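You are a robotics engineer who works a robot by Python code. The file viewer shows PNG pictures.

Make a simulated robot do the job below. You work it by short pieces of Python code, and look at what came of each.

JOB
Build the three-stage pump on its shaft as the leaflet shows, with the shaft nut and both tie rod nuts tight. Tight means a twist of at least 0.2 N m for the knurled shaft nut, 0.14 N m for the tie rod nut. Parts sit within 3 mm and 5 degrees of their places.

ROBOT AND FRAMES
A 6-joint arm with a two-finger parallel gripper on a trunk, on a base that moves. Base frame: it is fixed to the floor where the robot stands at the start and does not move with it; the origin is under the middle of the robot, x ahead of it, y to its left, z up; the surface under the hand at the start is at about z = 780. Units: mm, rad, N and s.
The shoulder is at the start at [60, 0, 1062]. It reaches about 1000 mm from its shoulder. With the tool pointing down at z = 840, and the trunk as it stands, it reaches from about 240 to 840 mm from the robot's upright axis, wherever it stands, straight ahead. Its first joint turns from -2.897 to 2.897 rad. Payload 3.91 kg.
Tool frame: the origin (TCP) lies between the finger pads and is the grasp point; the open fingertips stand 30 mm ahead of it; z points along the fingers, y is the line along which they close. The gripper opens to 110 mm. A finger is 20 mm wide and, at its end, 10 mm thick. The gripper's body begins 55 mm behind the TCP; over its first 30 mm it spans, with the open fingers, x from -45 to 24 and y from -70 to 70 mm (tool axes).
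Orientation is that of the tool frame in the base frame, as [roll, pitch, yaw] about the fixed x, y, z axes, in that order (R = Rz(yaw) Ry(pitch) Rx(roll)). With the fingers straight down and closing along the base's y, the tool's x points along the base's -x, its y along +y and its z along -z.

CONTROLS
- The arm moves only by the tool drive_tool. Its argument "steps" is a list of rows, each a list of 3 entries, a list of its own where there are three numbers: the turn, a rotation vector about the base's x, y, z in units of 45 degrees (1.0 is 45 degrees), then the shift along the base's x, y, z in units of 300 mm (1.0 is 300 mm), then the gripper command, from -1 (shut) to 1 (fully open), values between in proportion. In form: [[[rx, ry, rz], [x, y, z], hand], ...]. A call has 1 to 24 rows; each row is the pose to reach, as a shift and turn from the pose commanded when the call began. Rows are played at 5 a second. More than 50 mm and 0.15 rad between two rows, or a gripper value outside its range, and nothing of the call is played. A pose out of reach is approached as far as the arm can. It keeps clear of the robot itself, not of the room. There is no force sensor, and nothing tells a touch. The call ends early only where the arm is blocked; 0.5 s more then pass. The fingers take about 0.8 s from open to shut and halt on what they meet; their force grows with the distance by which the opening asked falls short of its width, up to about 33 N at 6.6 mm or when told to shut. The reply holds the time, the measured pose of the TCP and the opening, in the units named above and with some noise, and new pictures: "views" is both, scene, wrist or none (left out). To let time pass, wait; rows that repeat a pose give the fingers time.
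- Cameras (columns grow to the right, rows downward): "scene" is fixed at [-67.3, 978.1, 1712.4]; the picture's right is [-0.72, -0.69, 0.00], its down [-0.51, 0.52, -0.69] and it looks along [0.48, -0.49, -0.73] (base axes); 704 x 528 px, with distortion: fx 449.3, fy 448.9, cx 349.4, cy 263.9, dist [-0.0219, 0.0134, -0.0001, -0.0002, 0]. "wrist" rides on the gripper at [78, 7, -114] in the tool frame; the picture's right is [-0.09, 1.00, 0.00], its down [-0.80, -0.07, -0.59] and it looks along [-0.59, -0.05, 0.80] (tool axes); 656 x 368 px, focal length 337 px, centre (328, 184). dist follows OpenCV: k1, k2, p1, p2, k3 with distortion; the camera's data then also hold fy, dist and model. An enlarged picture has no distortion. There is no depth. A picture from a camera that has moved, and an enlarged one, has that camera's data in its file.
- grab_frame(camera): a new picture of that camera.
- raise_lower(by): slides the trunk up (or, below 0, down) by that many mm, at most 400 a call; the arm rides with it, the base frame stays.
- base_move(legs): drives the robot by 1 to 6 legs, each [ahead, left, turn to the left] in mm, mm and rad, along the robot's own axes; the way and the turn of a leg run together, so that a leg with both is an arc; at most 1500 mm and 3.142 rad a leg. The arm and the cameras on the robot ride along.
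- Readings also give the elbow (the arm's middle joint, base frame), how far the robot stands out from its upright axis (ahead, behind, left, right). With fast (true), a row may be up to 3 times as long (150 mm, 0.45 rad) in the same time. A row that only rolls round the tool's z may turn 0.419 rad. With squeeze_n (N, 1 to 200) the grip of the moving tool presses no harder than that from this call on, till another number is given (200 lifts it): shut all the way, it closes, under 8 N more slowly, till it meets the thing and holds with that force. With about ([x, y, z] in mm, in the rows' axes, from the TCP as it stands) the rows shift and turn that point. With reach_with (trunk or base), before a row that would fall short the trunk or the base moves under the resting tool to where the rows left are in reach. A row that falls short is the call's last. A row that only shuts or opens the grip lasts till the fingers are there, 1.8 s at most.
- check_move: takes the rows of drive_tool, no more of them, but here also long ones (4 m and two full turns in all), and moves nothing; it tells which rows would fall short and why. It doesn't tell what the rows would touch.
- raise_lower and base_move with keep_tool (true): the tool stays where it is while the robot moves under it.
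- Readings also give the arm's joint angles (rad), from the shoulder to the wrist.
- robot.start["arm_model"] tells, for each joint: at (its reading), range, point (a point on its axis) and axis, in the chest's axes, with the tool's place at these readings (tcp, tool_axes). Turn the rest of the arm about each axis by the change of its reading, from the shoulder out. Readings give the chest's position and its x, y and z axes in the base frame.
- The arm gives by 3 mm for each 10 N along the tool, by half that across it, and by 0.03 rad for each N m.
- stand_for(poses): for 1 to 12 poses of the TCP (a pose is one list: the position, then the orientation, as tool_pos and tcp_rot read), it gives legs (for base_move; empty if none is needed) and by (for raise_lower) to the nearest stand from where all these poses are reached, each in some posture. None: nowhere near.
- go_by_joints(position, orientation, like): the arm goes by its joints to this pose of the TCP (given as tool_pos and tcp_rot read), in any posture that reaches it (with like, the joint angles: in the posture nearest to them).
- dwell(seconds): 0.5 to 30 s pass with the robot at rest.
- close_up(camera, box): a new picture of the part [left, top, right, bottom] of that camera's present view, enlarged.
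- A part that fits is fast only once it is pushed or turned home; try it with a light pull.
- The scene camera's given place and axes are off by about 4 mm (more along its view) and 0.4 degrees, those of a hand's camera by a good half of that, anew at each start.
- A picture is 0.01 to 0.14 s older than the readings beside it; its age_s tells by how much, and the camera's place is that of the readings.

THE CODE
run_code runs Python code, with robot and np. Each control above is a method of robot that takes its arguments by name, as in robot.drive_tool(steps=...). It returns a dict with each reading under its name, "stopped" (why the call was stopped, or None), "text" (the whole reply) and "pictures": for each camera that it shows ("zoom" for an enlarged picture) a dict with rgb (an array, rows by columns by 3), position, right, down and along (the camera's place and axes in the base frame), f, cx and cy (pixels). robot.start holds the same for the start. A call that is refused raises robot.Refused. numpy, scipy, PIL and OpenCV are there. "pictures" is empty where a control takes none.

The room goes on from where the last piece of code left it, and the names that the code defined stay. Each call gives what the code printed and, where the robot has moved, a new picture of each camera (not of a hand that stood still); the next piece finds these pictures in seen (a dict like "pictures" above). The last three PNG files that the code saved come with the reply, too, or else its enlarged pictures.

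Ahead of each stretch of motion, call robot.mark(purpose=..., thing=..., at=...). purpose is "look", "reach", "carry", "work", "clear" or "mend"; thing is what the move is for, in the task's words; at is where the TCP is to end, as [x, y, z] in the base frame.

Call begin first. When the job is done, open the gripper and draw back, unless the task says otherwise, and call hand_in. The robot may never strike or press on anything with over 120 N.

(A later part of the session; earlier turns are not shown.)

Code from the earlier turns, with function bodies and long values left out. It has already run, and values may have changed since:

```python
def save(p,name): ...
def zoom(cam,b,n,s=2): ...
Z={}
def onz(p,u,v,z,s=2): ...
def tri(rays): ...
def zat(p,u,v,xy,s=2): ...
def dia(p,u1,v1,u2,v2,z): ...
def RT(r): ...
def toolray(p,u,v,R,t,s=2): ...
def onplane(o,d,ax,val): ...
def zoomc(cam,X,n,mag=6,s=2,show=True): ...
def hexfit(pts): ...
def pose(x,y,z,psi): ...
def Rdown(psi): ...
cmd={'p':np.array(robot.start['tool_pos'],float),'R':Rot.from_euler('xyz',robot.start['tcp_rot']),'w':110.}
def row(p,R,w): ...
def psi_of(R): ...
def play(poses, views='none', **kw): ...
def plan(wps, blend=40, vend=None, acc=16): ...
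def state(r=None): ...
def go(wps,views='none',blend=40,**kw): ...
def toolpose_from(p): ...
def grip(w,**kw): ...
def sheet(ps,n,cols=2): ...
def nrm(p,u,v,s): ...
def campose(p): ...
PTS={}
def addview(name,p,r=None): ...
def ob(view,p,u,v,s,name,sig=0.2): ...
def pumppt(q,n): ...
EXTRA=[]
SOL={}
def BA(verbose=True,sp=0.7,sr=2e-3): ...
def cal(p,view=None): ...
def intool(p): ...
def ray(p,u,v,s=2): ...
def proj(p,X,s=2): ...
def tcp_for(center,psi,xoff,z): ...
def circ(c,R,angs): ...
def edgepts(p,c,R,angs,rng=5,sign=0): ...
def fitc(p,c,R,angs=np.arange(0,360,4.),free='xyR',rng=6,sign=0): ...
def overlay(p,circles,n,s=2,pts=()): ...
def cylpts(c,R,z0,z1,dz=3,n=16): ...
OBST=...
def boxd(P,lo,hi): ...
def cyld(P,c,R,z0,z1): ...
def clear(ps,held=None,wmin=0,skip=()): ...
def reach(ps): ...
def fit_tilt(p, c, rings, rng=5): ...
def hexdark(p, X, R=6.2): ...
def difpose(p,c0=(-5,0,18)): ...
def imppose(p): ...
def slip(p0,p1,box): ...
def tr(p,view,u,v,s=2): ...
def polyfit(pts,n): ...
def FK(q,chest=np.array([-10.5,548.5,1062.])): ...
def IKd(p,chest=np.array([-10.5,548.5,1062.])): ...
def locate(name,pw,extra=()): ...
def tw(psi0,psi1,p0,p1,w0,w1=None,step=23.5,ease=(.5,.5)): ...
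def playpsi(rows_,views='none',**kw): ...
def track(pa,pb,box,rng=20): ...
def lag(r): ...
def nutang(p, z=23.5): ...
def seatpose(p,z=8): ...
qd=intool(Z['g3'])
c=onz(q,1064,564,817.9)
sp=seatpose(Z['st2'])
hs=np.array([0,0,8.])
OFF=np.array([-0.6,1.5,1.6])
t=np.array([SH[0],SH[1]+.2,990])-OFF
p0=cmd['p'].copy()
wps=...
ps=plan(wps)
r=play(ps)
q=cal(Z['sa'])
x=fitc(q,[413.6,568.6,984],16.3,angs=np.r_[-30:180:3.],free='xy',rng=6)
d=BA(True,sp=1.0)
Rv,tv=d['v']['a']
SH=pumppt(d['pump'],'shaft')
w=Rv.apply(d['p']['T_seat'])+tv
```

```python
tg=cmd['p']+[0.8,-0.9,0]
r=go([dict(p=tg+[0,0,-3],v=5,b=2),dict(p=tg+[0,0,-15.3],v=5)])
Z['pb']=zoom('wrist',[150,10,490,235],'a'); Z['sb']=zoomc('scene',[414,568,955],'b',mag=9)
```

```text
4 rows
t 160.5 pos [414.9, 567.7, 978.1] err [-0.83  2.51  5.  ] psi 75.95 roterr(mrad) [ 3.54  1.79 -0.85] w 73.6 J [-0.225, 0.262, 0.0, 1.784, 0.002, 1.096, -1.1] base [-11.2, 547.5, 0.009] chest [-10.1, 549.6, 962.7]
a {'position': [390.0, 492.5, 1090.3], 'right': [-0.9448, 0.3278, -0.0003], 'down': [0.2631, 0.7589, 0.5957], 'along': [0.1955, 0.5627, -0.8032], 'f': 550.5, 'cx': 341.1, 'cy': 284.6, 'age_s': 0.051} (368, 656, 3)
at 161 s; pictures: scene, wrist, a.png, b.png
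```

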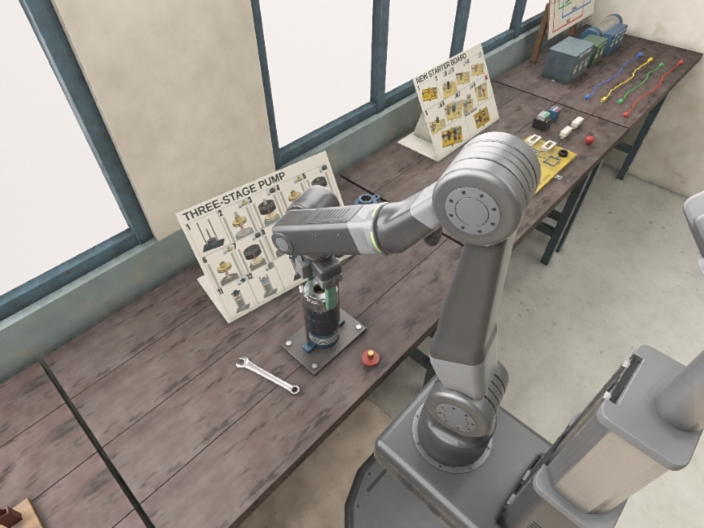

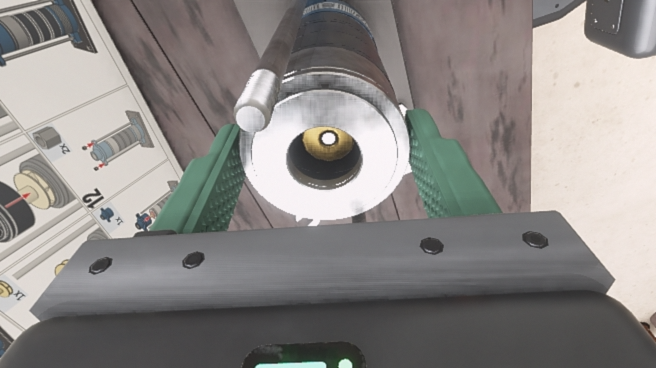

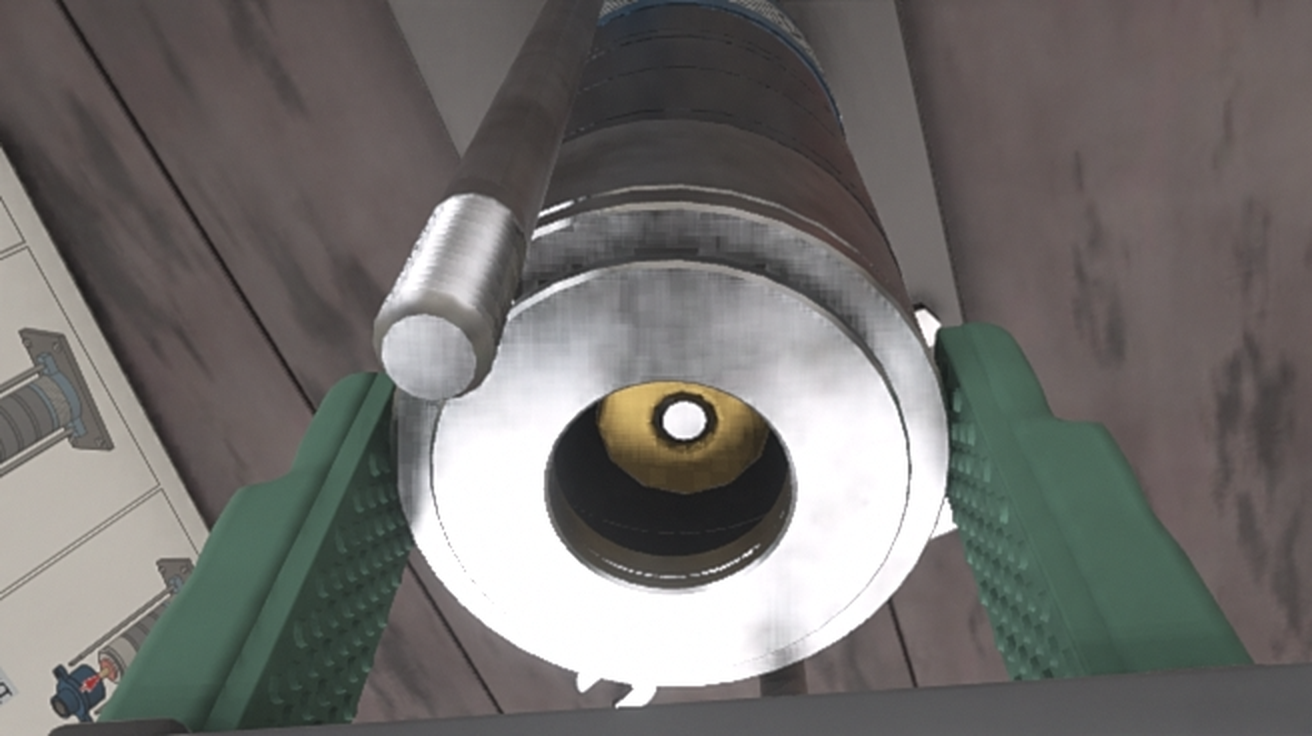

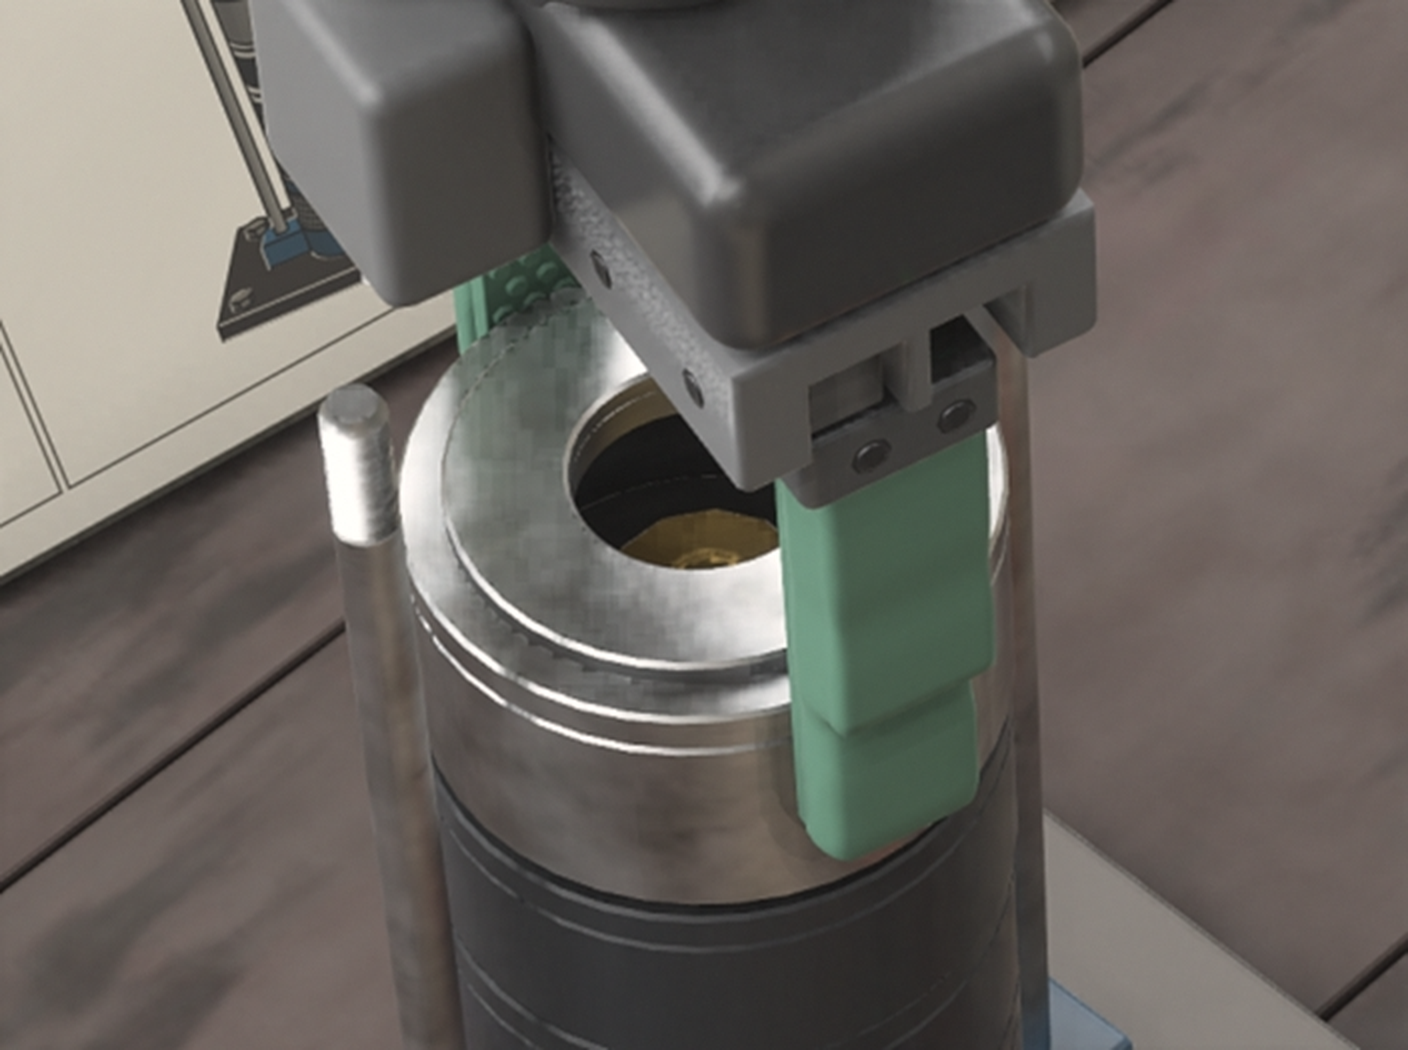

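```python
addview('b',Z['pb'])
ob('b',Z['sb'],601,269,2,'T_s1',.2); ob('b',Z['sb'],694,387,2,'T_s2',.2)
ob('b',Z['pb'],429,356,2,'P_rodR',.12); ob('b',Z['pb'],685,420,2,'P_shaft',.12)
d=BA(False,sp=1.0); Rv,tv=d['v']['b']; SH=pumppt(d['pump'],'shaft'); w=Rv.apply(d['p']['T_seat'])+tv; print(tv,w,SH,'dx',SH-w,(Rv*cmd['R'].inv()).as_rotvec()*1000,'OFF',tv-cmd['p'],d['p']['d3'])
```

```text
[415.71 565.73 977.22] [415.78 566.14 968.7 ] [414.3  567.54 947.21] dx [ -1.48   1.4  -21.48] [ 1.62 -1.99 -1.54] OFF [-0.02  0.55  4.12] [414.22 568.   932.09]
at 161 s; pictures: none, as the robot has not moved
```

```python
p1=cmd['p']+[-1.2,1.3,1.0]
r=play([(cmd['p']+[-.6,.6,1.0],cmd['R'],0),(p1,cmd['R'],0)]); state(r)
Z['pc']=zoom('wrist',[150,10,490,235],'a'); Z['sc']=zoomc('scene',[414,568,955],'b',mag=9)
print(track(Z['pb'],Z['pc'],(650,390,720,455)),track(Z['sb'],Z['sc'],(575,240,720,420)))
```

```text
t 161.1 pos [415.4, 568.0, 977.1] err [0.87 1.51 3.  ] psi 75.95 roterr(mrad) [ 1.36  1.3  -0.86] w 73.6 J [-0.23, 0.26, 0.0, 1.787, 0.0, 1.094, -1.093] base [-11.2, 547.5, 0.009] chest [-10.0, 549.5, 962.5]
a {'position': [388.9, 493.7, 1091.0], 'right': [-0.9443, 0.3292, 0.0005], 'down': [0.2651, 0.7591, 0.5945], 'along': [0.1953, 0.5616, -0.8041], 'f': 550.5, 'cx': 341.1, 'cy': 284.6, 'age_s': 0.053} (368, 656, 3)
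(array([-10.14,  -6.14]), 0.98) (array([-7.55, 14.42]), 0.98)
at 161 s; pictures: scene, wrist, a.png, b.png
```

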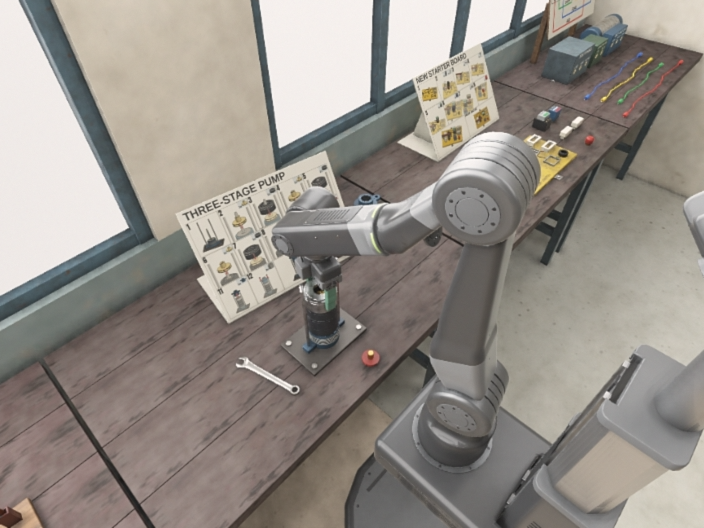

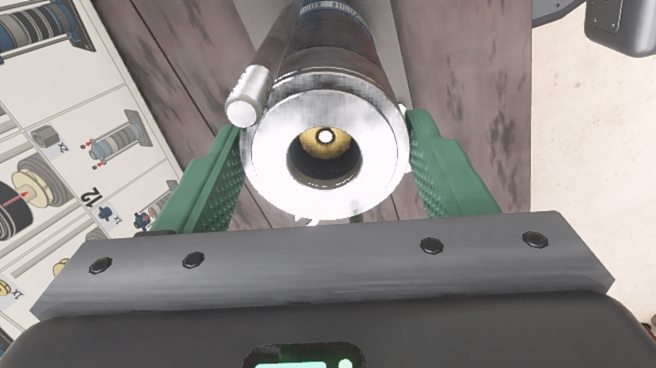

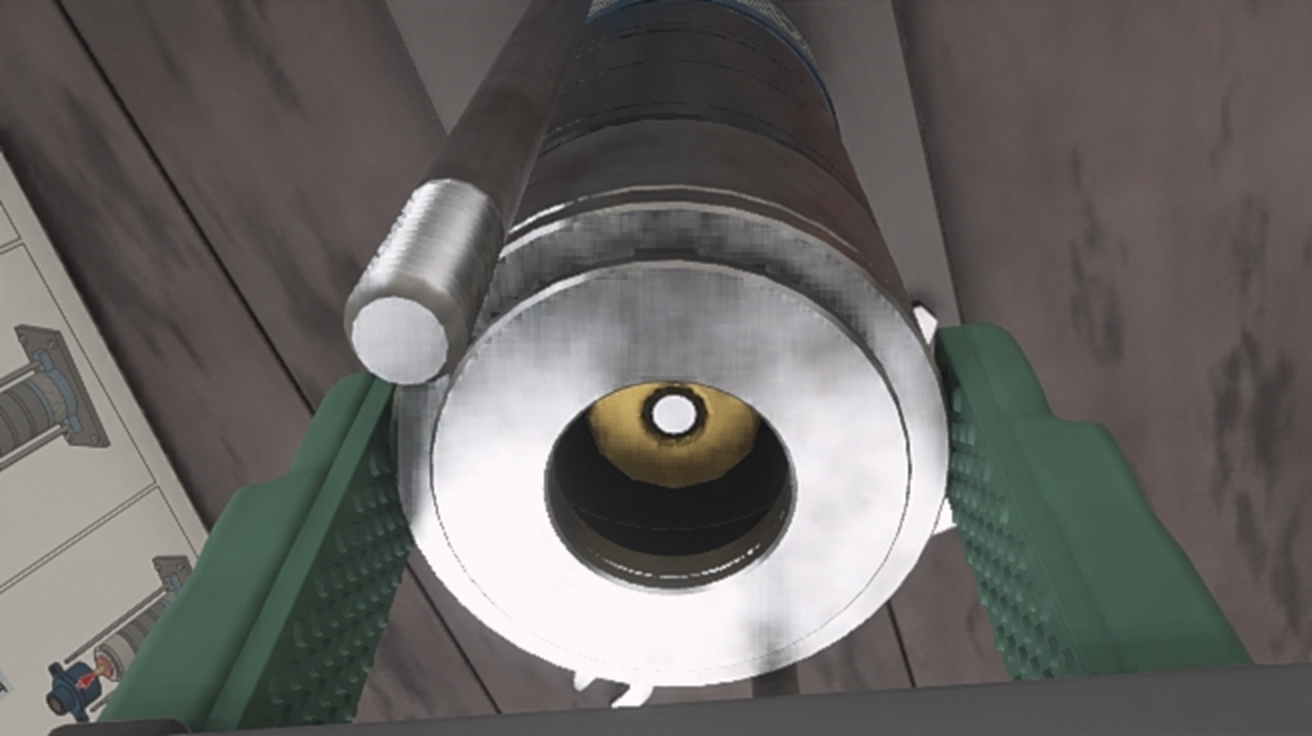

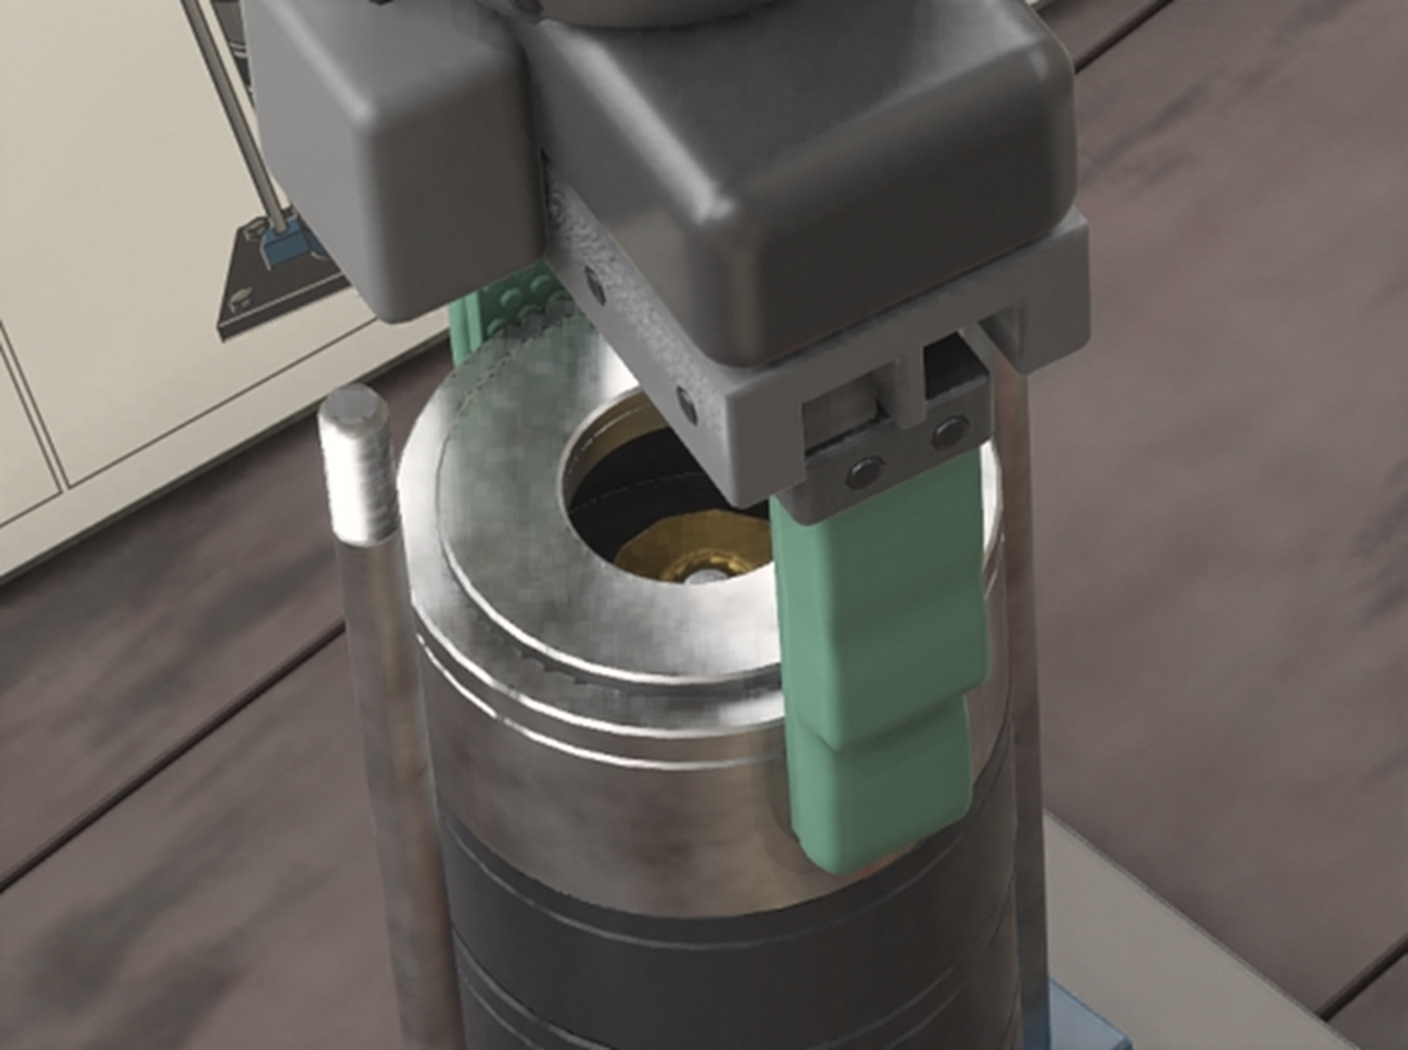

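```python
robot.mark(purpose='clear',thing='valve seat',at=[414,568,1050])
r=grip(86)
OBST['stack']=cylpts(SH,37.5,790,966,n=48)
p0=cmd['p'].copy(); OFF=np.array([-0.6,2.0,2.0]); PO=SOL['p']['pop']
q=cal(Z['n']); print('stem base',zat(q,711,579,PO[:2]), fitc(q,[PO[0],PO[1],791],21,angs=np.r_[-130:30:3.],free='zR',rng=6))
g=np.array([PO[0],PO[1],PO[2]+18])-OFF
wps=[dict(p=p0+[0,0,35],v=25,b=1),dict(p=p0+[0,0,72],w=64,v=36,b=18),dict(p=[325,558,1040],w=40,b=40),dict(p=g+[0,0,85],w=32,b=45),dict(p=g,v=22)]
ps=plan(wps); clear(ps); reach(ps)
robot.mark(purpose='reach',thing='poppet',at=(g+OFF).round().tolist())
r=play(ps); state(r)
Z['po']=zoom('wrist',[235,80,415,190],'a'); Z['sd']=zoomc('scene',[414,568,955],'b',mag=9); Z['spo']=zoomc('scene',PO,'c',mag=16)
```

```text
grip 85.4 t 161.9
stem base [290.83 534.79 789.89] (array([290.94, 534.87, 791.26,  20.78]), 0.117, 54)
{('rodL', 'body'): (10.5, [414.0, 568.0, 979.0]), ('rodR', 'body'): (22.9, [414.0, 568.0, 979.0]), ('stack', 'finger'): (4.9, [414.0, 568.0, 995.0]), ('stack', 'body'): (22.7, [294.0, 537.0, 913.0])}
every row is in reach
t 165.0 pos [290.6, 535.9, 828.7] err [-0.94  3.03  1.86] psi 75.89 roterr(mrad) [-5.43  3.   -1.86] w 31.6 J [-0.22, 0.396, 0.0, 2.293, -0.009, 0.457, -1.094] base [-11.2, 547.5, 0.009] chest [-10.2, 549.5, 962.6]
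a {'position': [264.8, 461.3, 943.6], 'right': [-0.9445, 0.3285, -0.0006], 'down': [0.2648, 0.7623, 0.5906], 'along': [0.1945, 0.5576, -0.807], 'f': 1126.1, 'cx': 338.0, 'cy': 347.9, 'age_s': 0.049} (368, 656, 3)
at 165 s; pictures: scene, wrist, a.png, b.png, c.png
```

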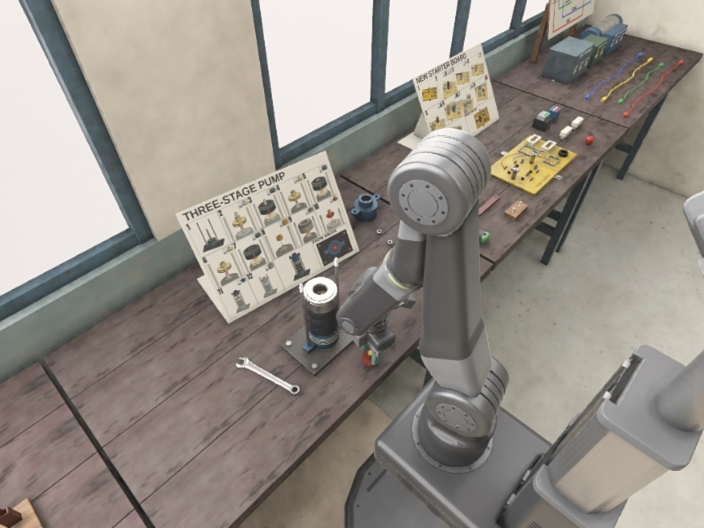

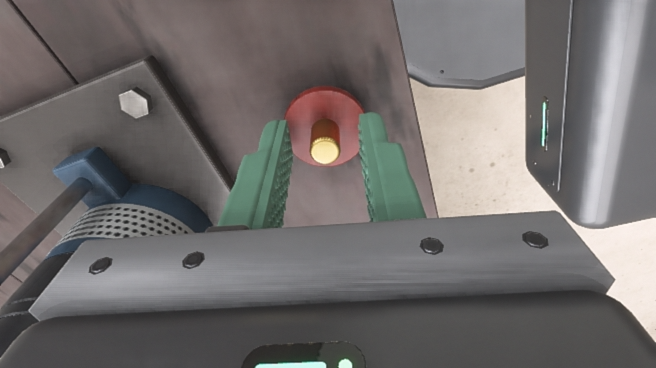

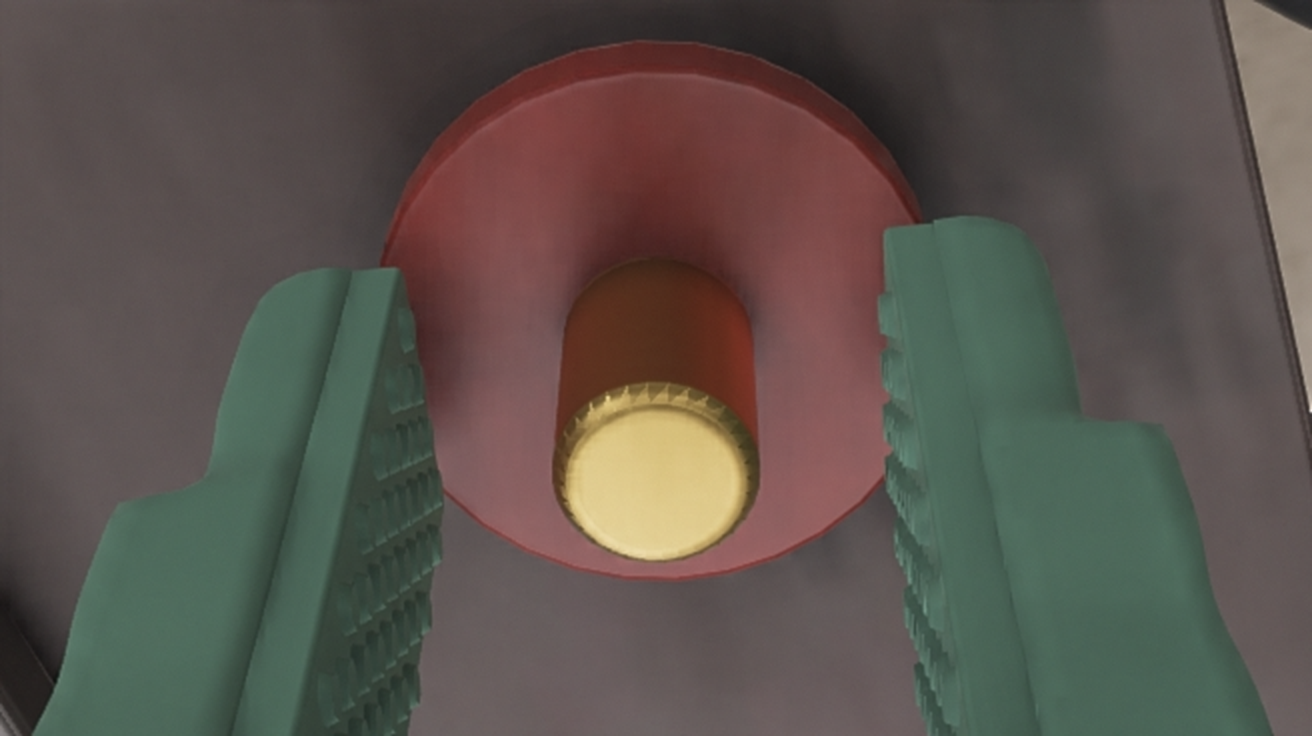

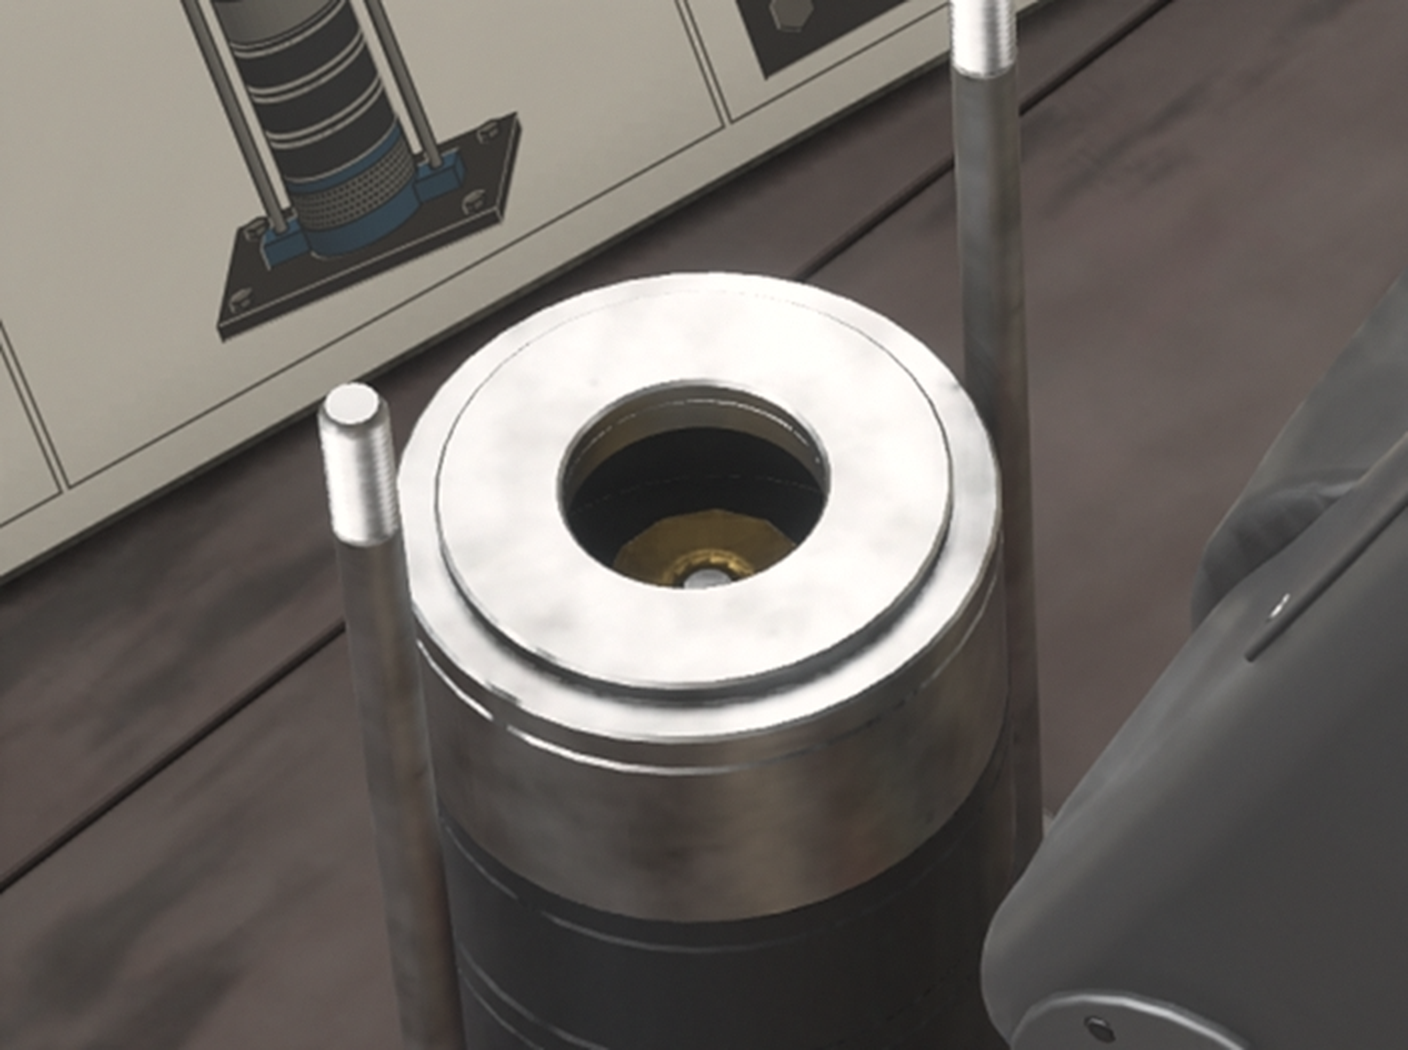

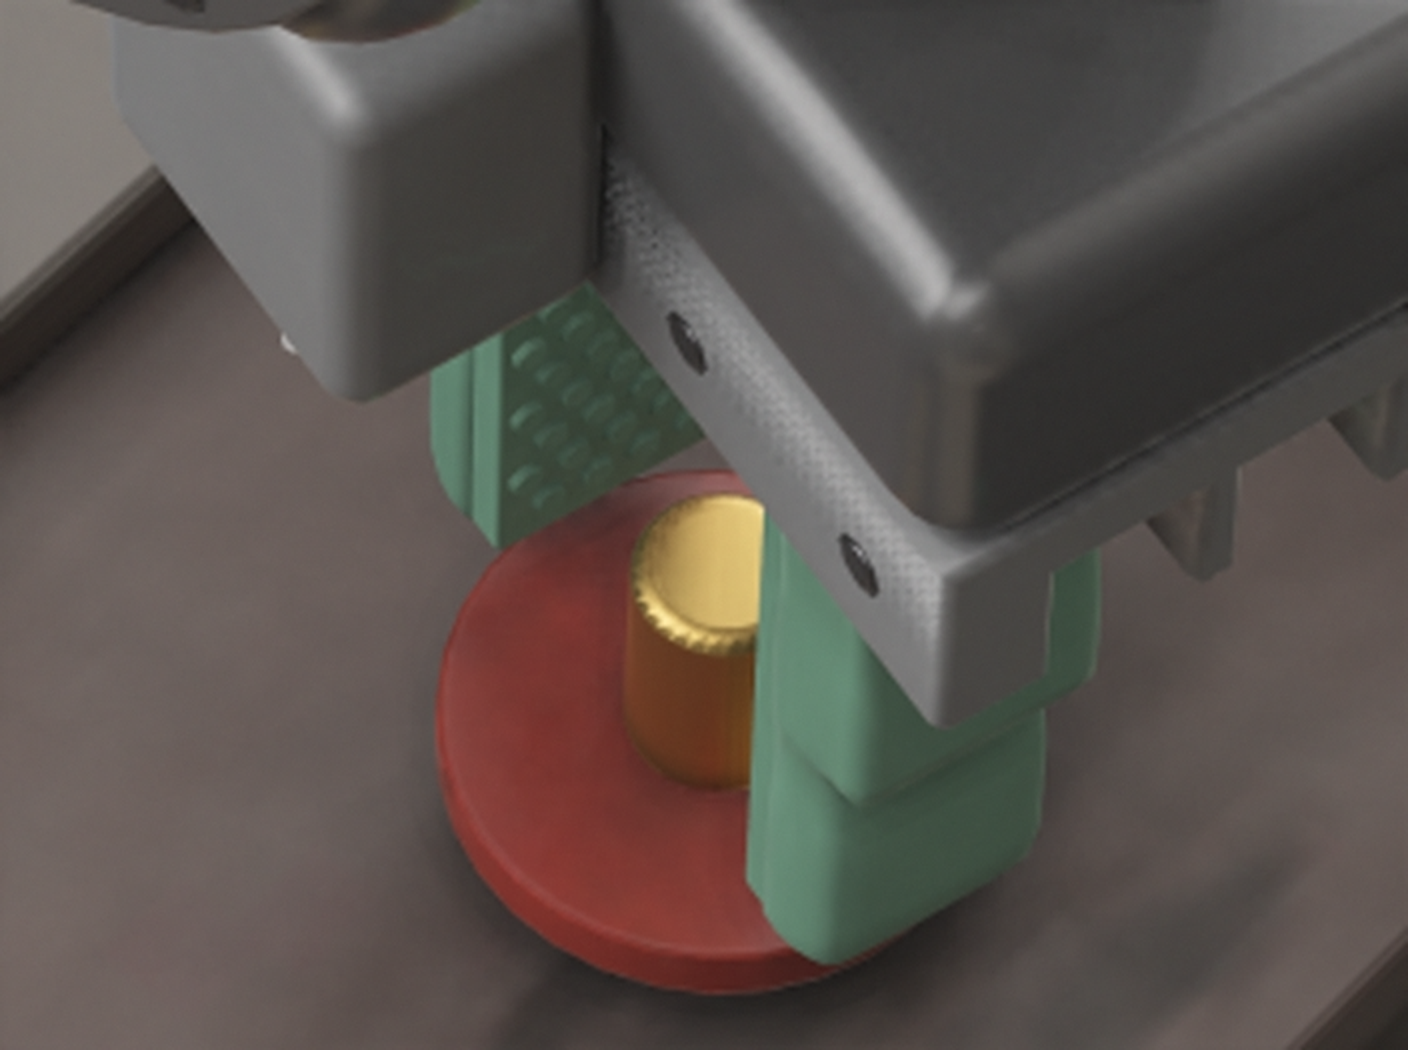

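```python
q=cal(Z['sd']); A=np.arange(0,360,2.); ft=fit_tilt(q,[414.4,567.8,968.5],[(0,16.6,A,1),(-3.3,36.8,np.r_[-130:50:2.],-1)],rng=4); print('seat',ft)
r=grip(0)
Z['po2']=zoom('wrist',[235,80,415,190],'a')
q=intool(Z['po2']); x=fitc(q,[0.5,0,38.3],21,angs=np.r_[150:210:1.5,-45:45:1.5],rng=5); print(x); hp=onz(q,656,482,17.8); print(hp, fitc(q,hp+[0,0,.8],7,angs=np.r_[100:260:4.],rng=5))
if 10<r['grip_width']<15:
    OFF=np.array([-0.3,1.4,2.4])
    t=np.array([414.4,567.8,1026])-Rdown(76).apply([hp[0],0,0])-OFF; p0=cmd['p'].copy()
    wps=[dict(p=p0+[0,0,110],v=38,b=50),dict(p=[315,t[1]-5,1050],b=45),dict(p=[t[0],t[1],1050],v=34,b=20),dict(p=t,v=18)]
    ps=plan(wps); clear(ps,held=(hp,21,18,50),wmin=13)
    robot.mark(purpose='carry',thing='poppet',at=[414,568,1012])
    r=play(ps); state(r)
    Z['pe']=zoom('wrist',[200,0,460,190],'b'); Z['se']=zoomc('scene',[414,568,985],'c',mag=10)
```

```text
seat (array([414.1 , 568.75]), 'tilt deg', array([-0.05, -0.18]), array([16.45, 36.49]), 0.031, 234)
grip 12.9 t 165.7
a {'position': [264.3, 460.7, 942.9], 'right': [-0.9444, 0.3287, -0.0021], 'down': [0.2634, 0.7605, 0.5936], 'along': [0.1966, 0.56, -0.8047], 'f': 1126.1, 'cx': 338.0, 'cy': 347.9, 'age_s': 0.035} (368, 656, 3)
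(array([ 0.54,  0.25, 38.3 , 20.76]), 0.037, 75)
[-1.4   0.09 17.8 ] (array([-2.05, -0.1 , 18.6 ,  6.1 ]), 0.017, 34)
{('rodL', 'held'): (24.7, [414.0, 566.0, 1038.0]), ('stack', 'held'): (10.0, [414.0, 566.0, 1026.0])}
t 168.3 pos [412.8, 566.8, 1026.1] err [-1.56  1.76  2.5 ] psi 75.89 roterr(mrad) [-2.33 -1.06 -1.86] w 12.9 J [-0.23, 0.192, 0.0, 1.709, -0.002, 1.241, -1.093] base [-11.2, 547.5, 0.009] chest [-10.1, 549.5, 962.6]
b {'position': [387.2, 492.9, 1139.0], 'right': [-0.9449, 0.3275, -0.0012], 'down': [0.263, 0.7607, 0.5934], 'along': [0.1953, 0.5604, -0.8049], 'f': 651.9, 'cx': 324.1, 'cy': 356.4, 'age_s': 0.043} (368, 656, 3)
at 168 s; pictures: scene, wrist, a.png, b.png, c.png
```

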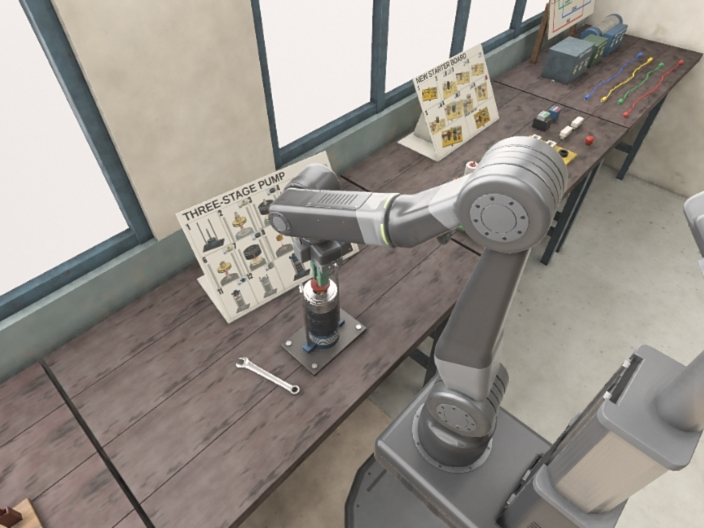

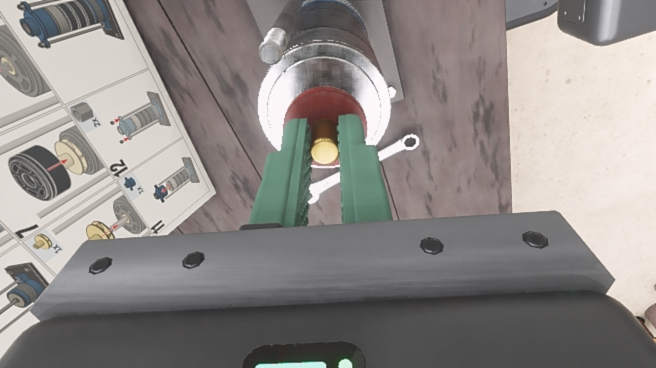

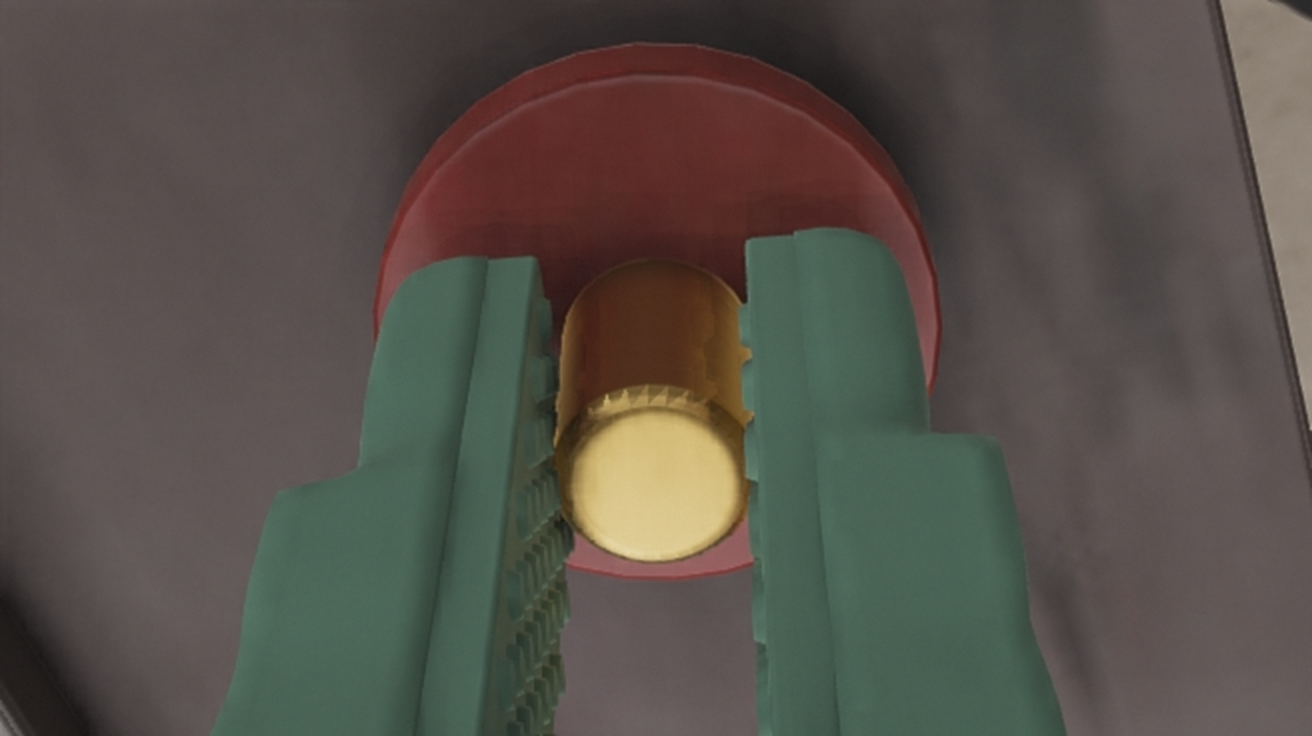

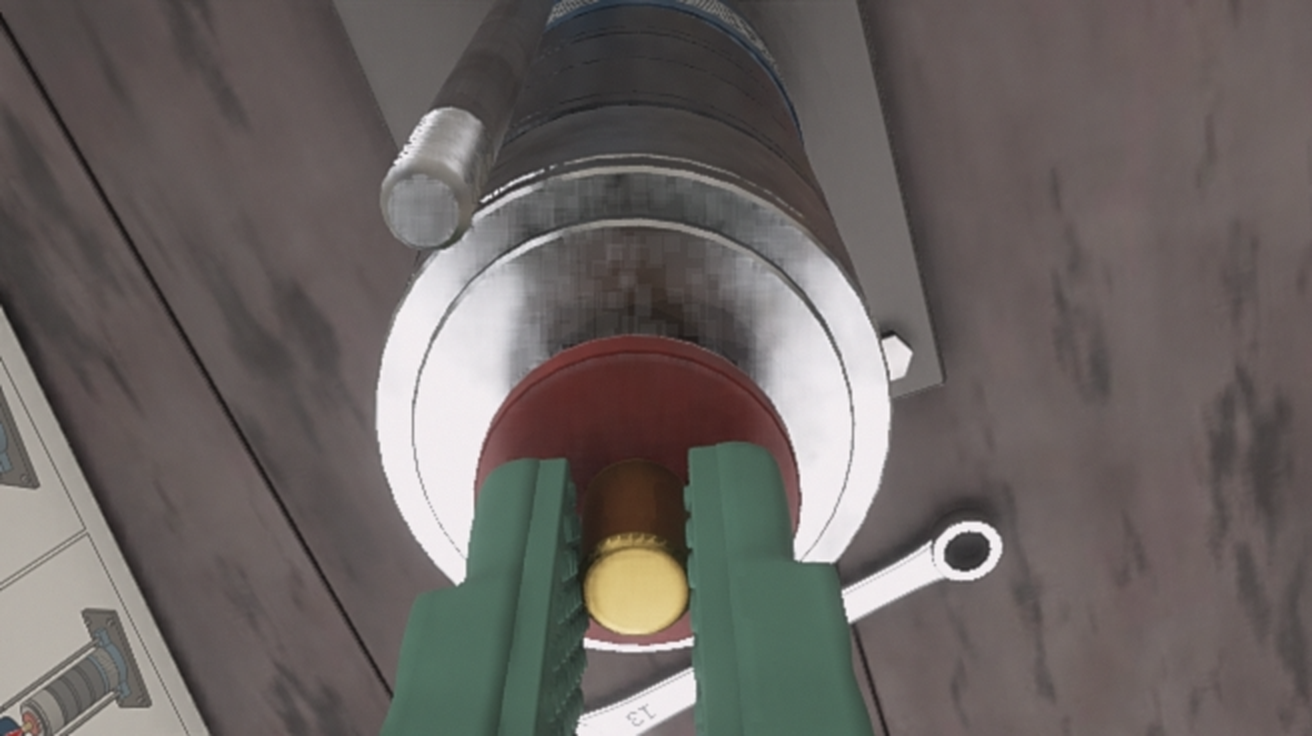

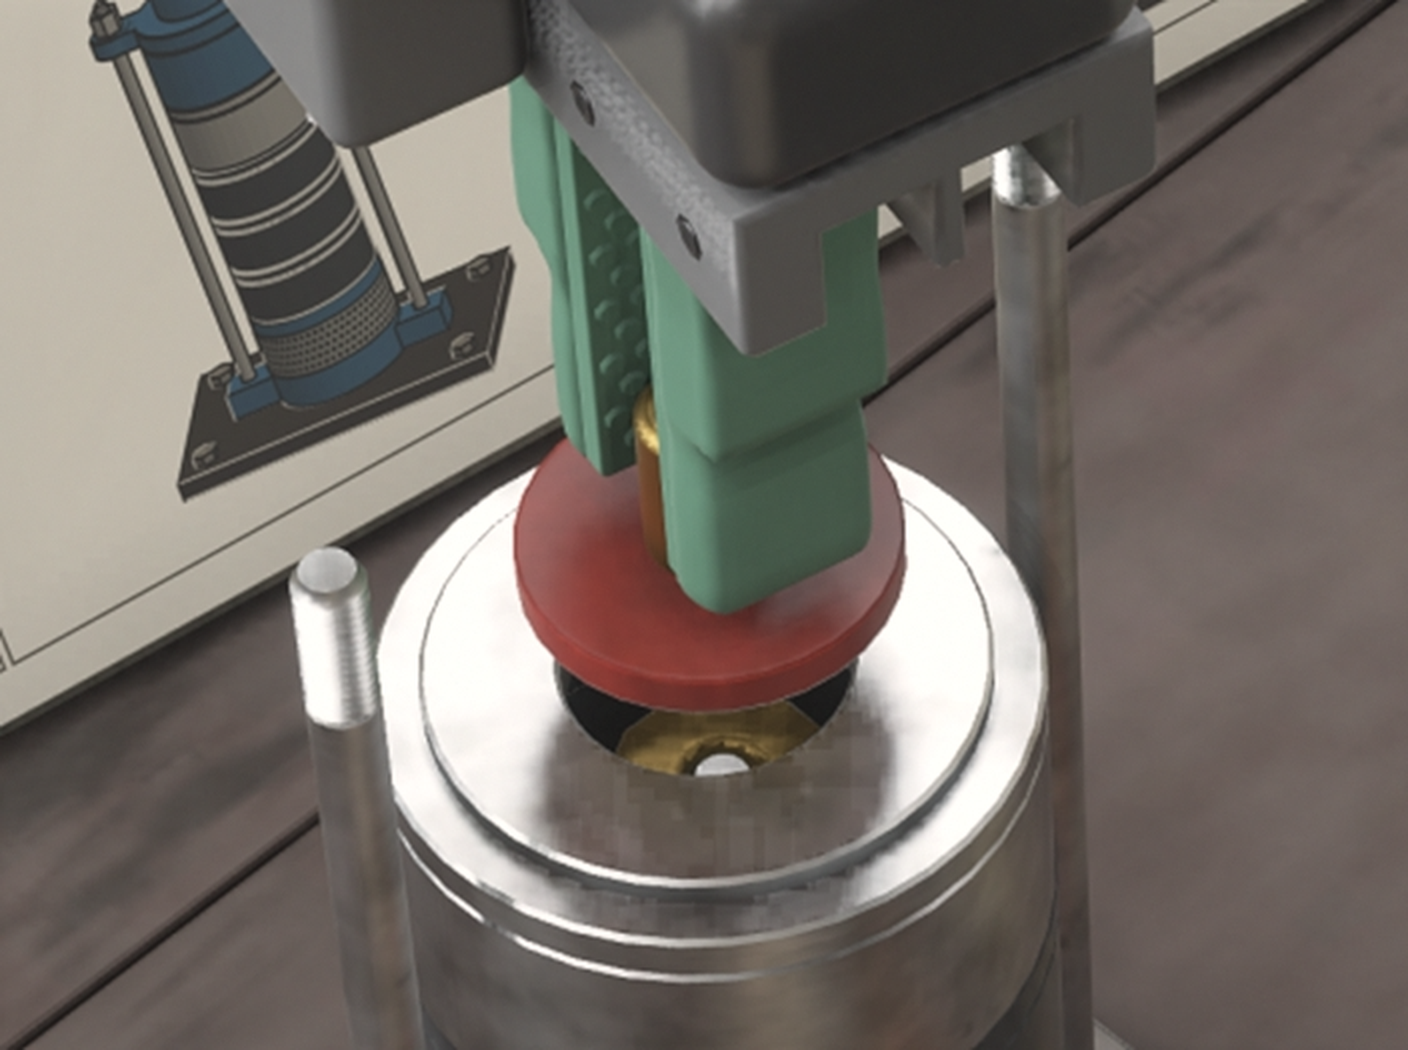

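```python
Z['pe2']=zoomc('wrist',np.array([414.1,568.6,975]),'pe2',mag=3)
Z['se2']=zoomc('scene',np.array([414.1,568.6,1000]),'se2',mag=6)
```

```text
at 168 s; pictures: pe2.png, se2.png
```

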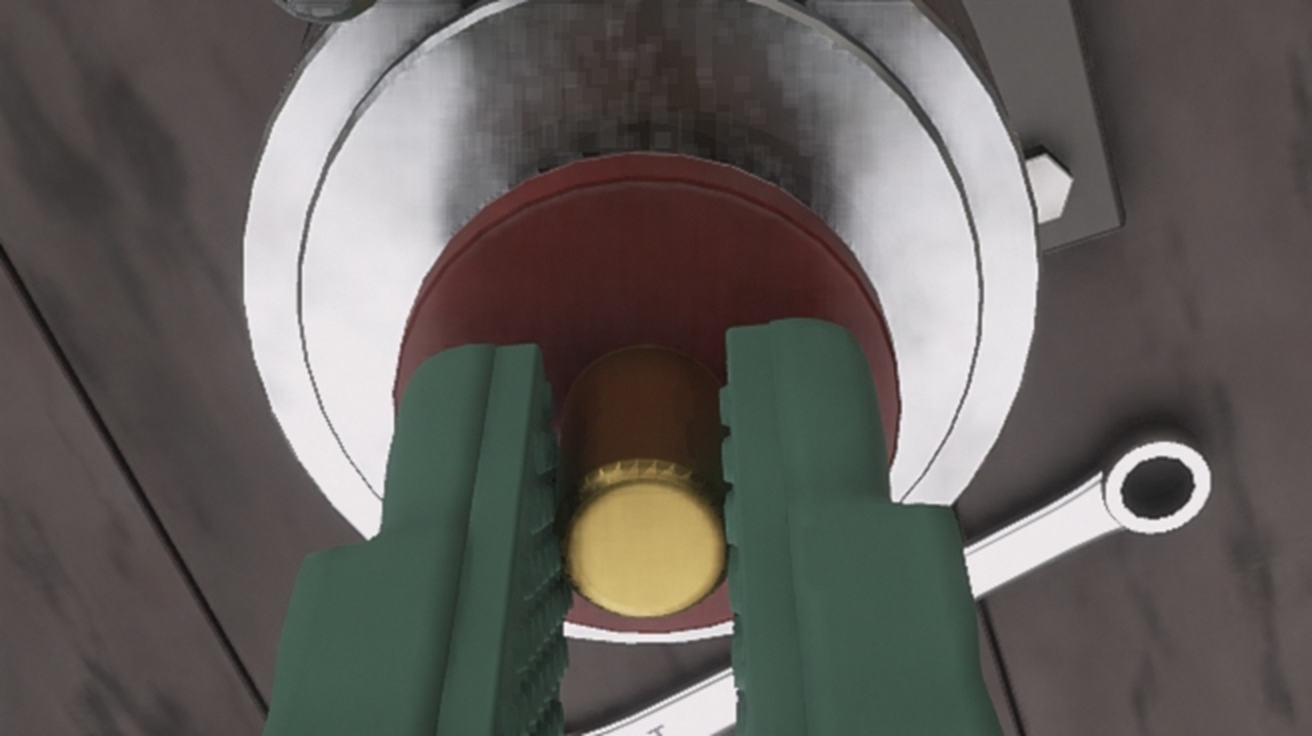

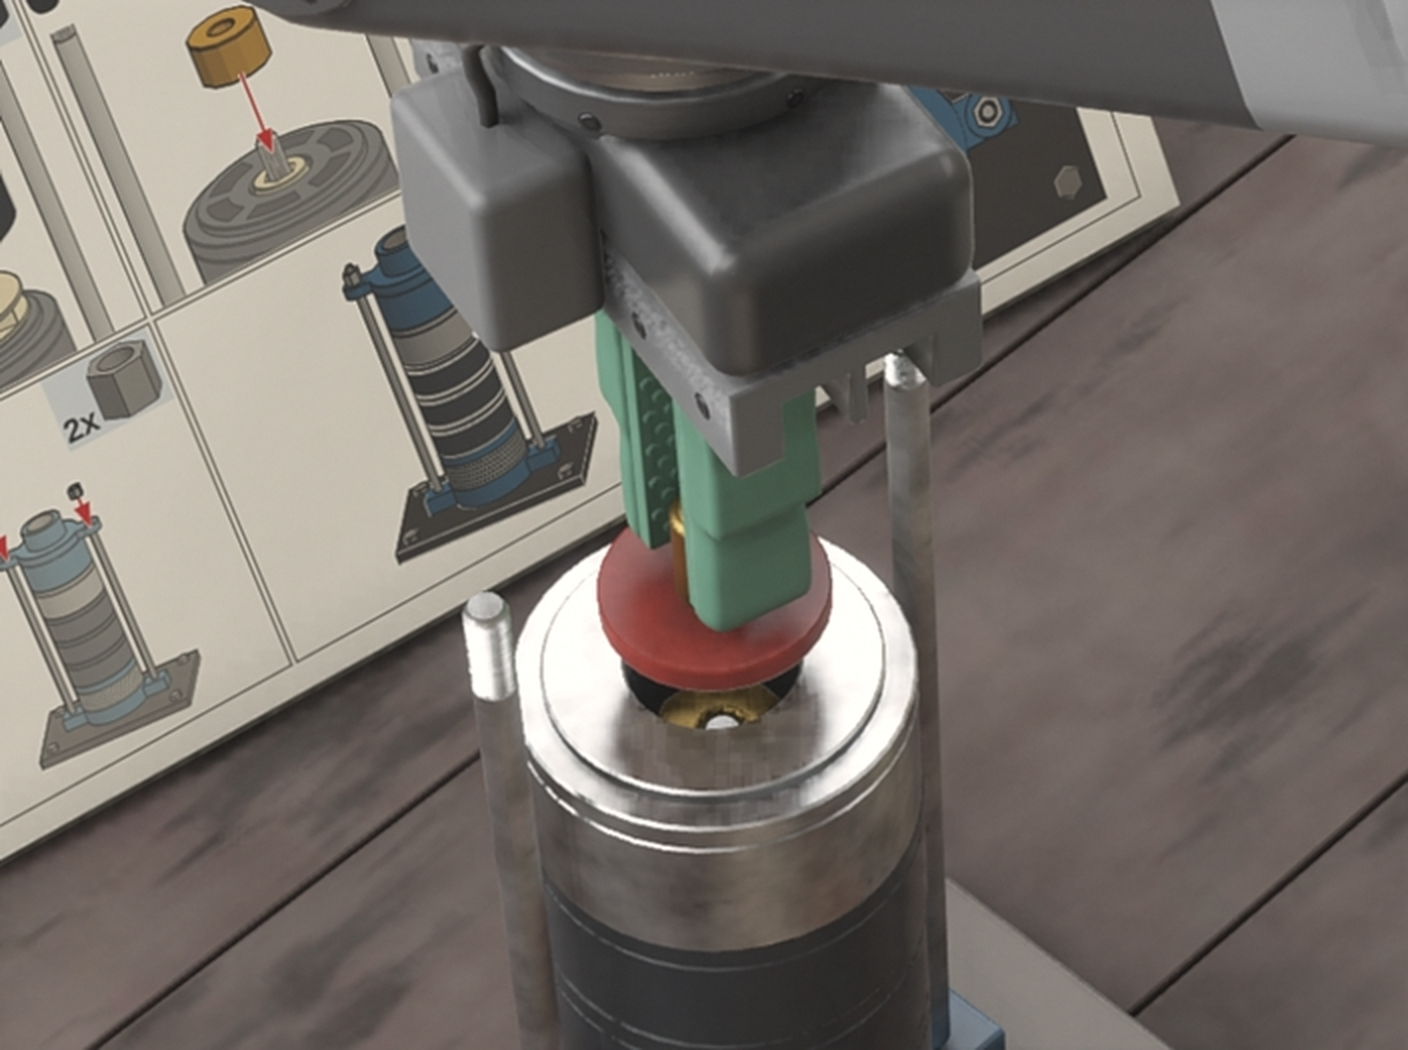

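```python
addview('pe',Z['pe']); ob('pe',Z['pe'],422,210,2,'P_rodR',0.3); ob('pe',Z['se'],582,104,2,'T_s1',.3); ob('pe',Z['se'],688,237,2,'T_s2',.3)
d=BA(False,sp=1.0); Rv,tv=d['v']['pe']; print(tv, tv-cmd['p'], Rv.apply([-1.4,.1,45])+tv)
ps=cal(Z['se2']); pw=cal(Z['pe2'],'pe')
for p in (ps,pw):
    print(fitc(p,[414.1,568.6,968.5],31.5,free='xyR',rng=5))
    print(fitc(p,Rv.apply([-1.4,.1,38.8])+tv,21,free='xyR',rng=5))
```

```text
[ 413.19  566.47 1025.45] [-1.17  1.43  1.85] [413.47 567.82 980.45]
(array([413.57, 569.09, 968.5 ,  31.44]), 0.087, 63)
(array([411.96, 569.01, 986.65,  21.31]), 0.335, 65)
(array([414.39, 567.79, 968.5 ,  31.04]), 0.068, 54)
(array([413.73, 568.29, 986.65,  21.19]), 0.06, 47)
at 168 s; pictures: none, as the robot has not moved
```

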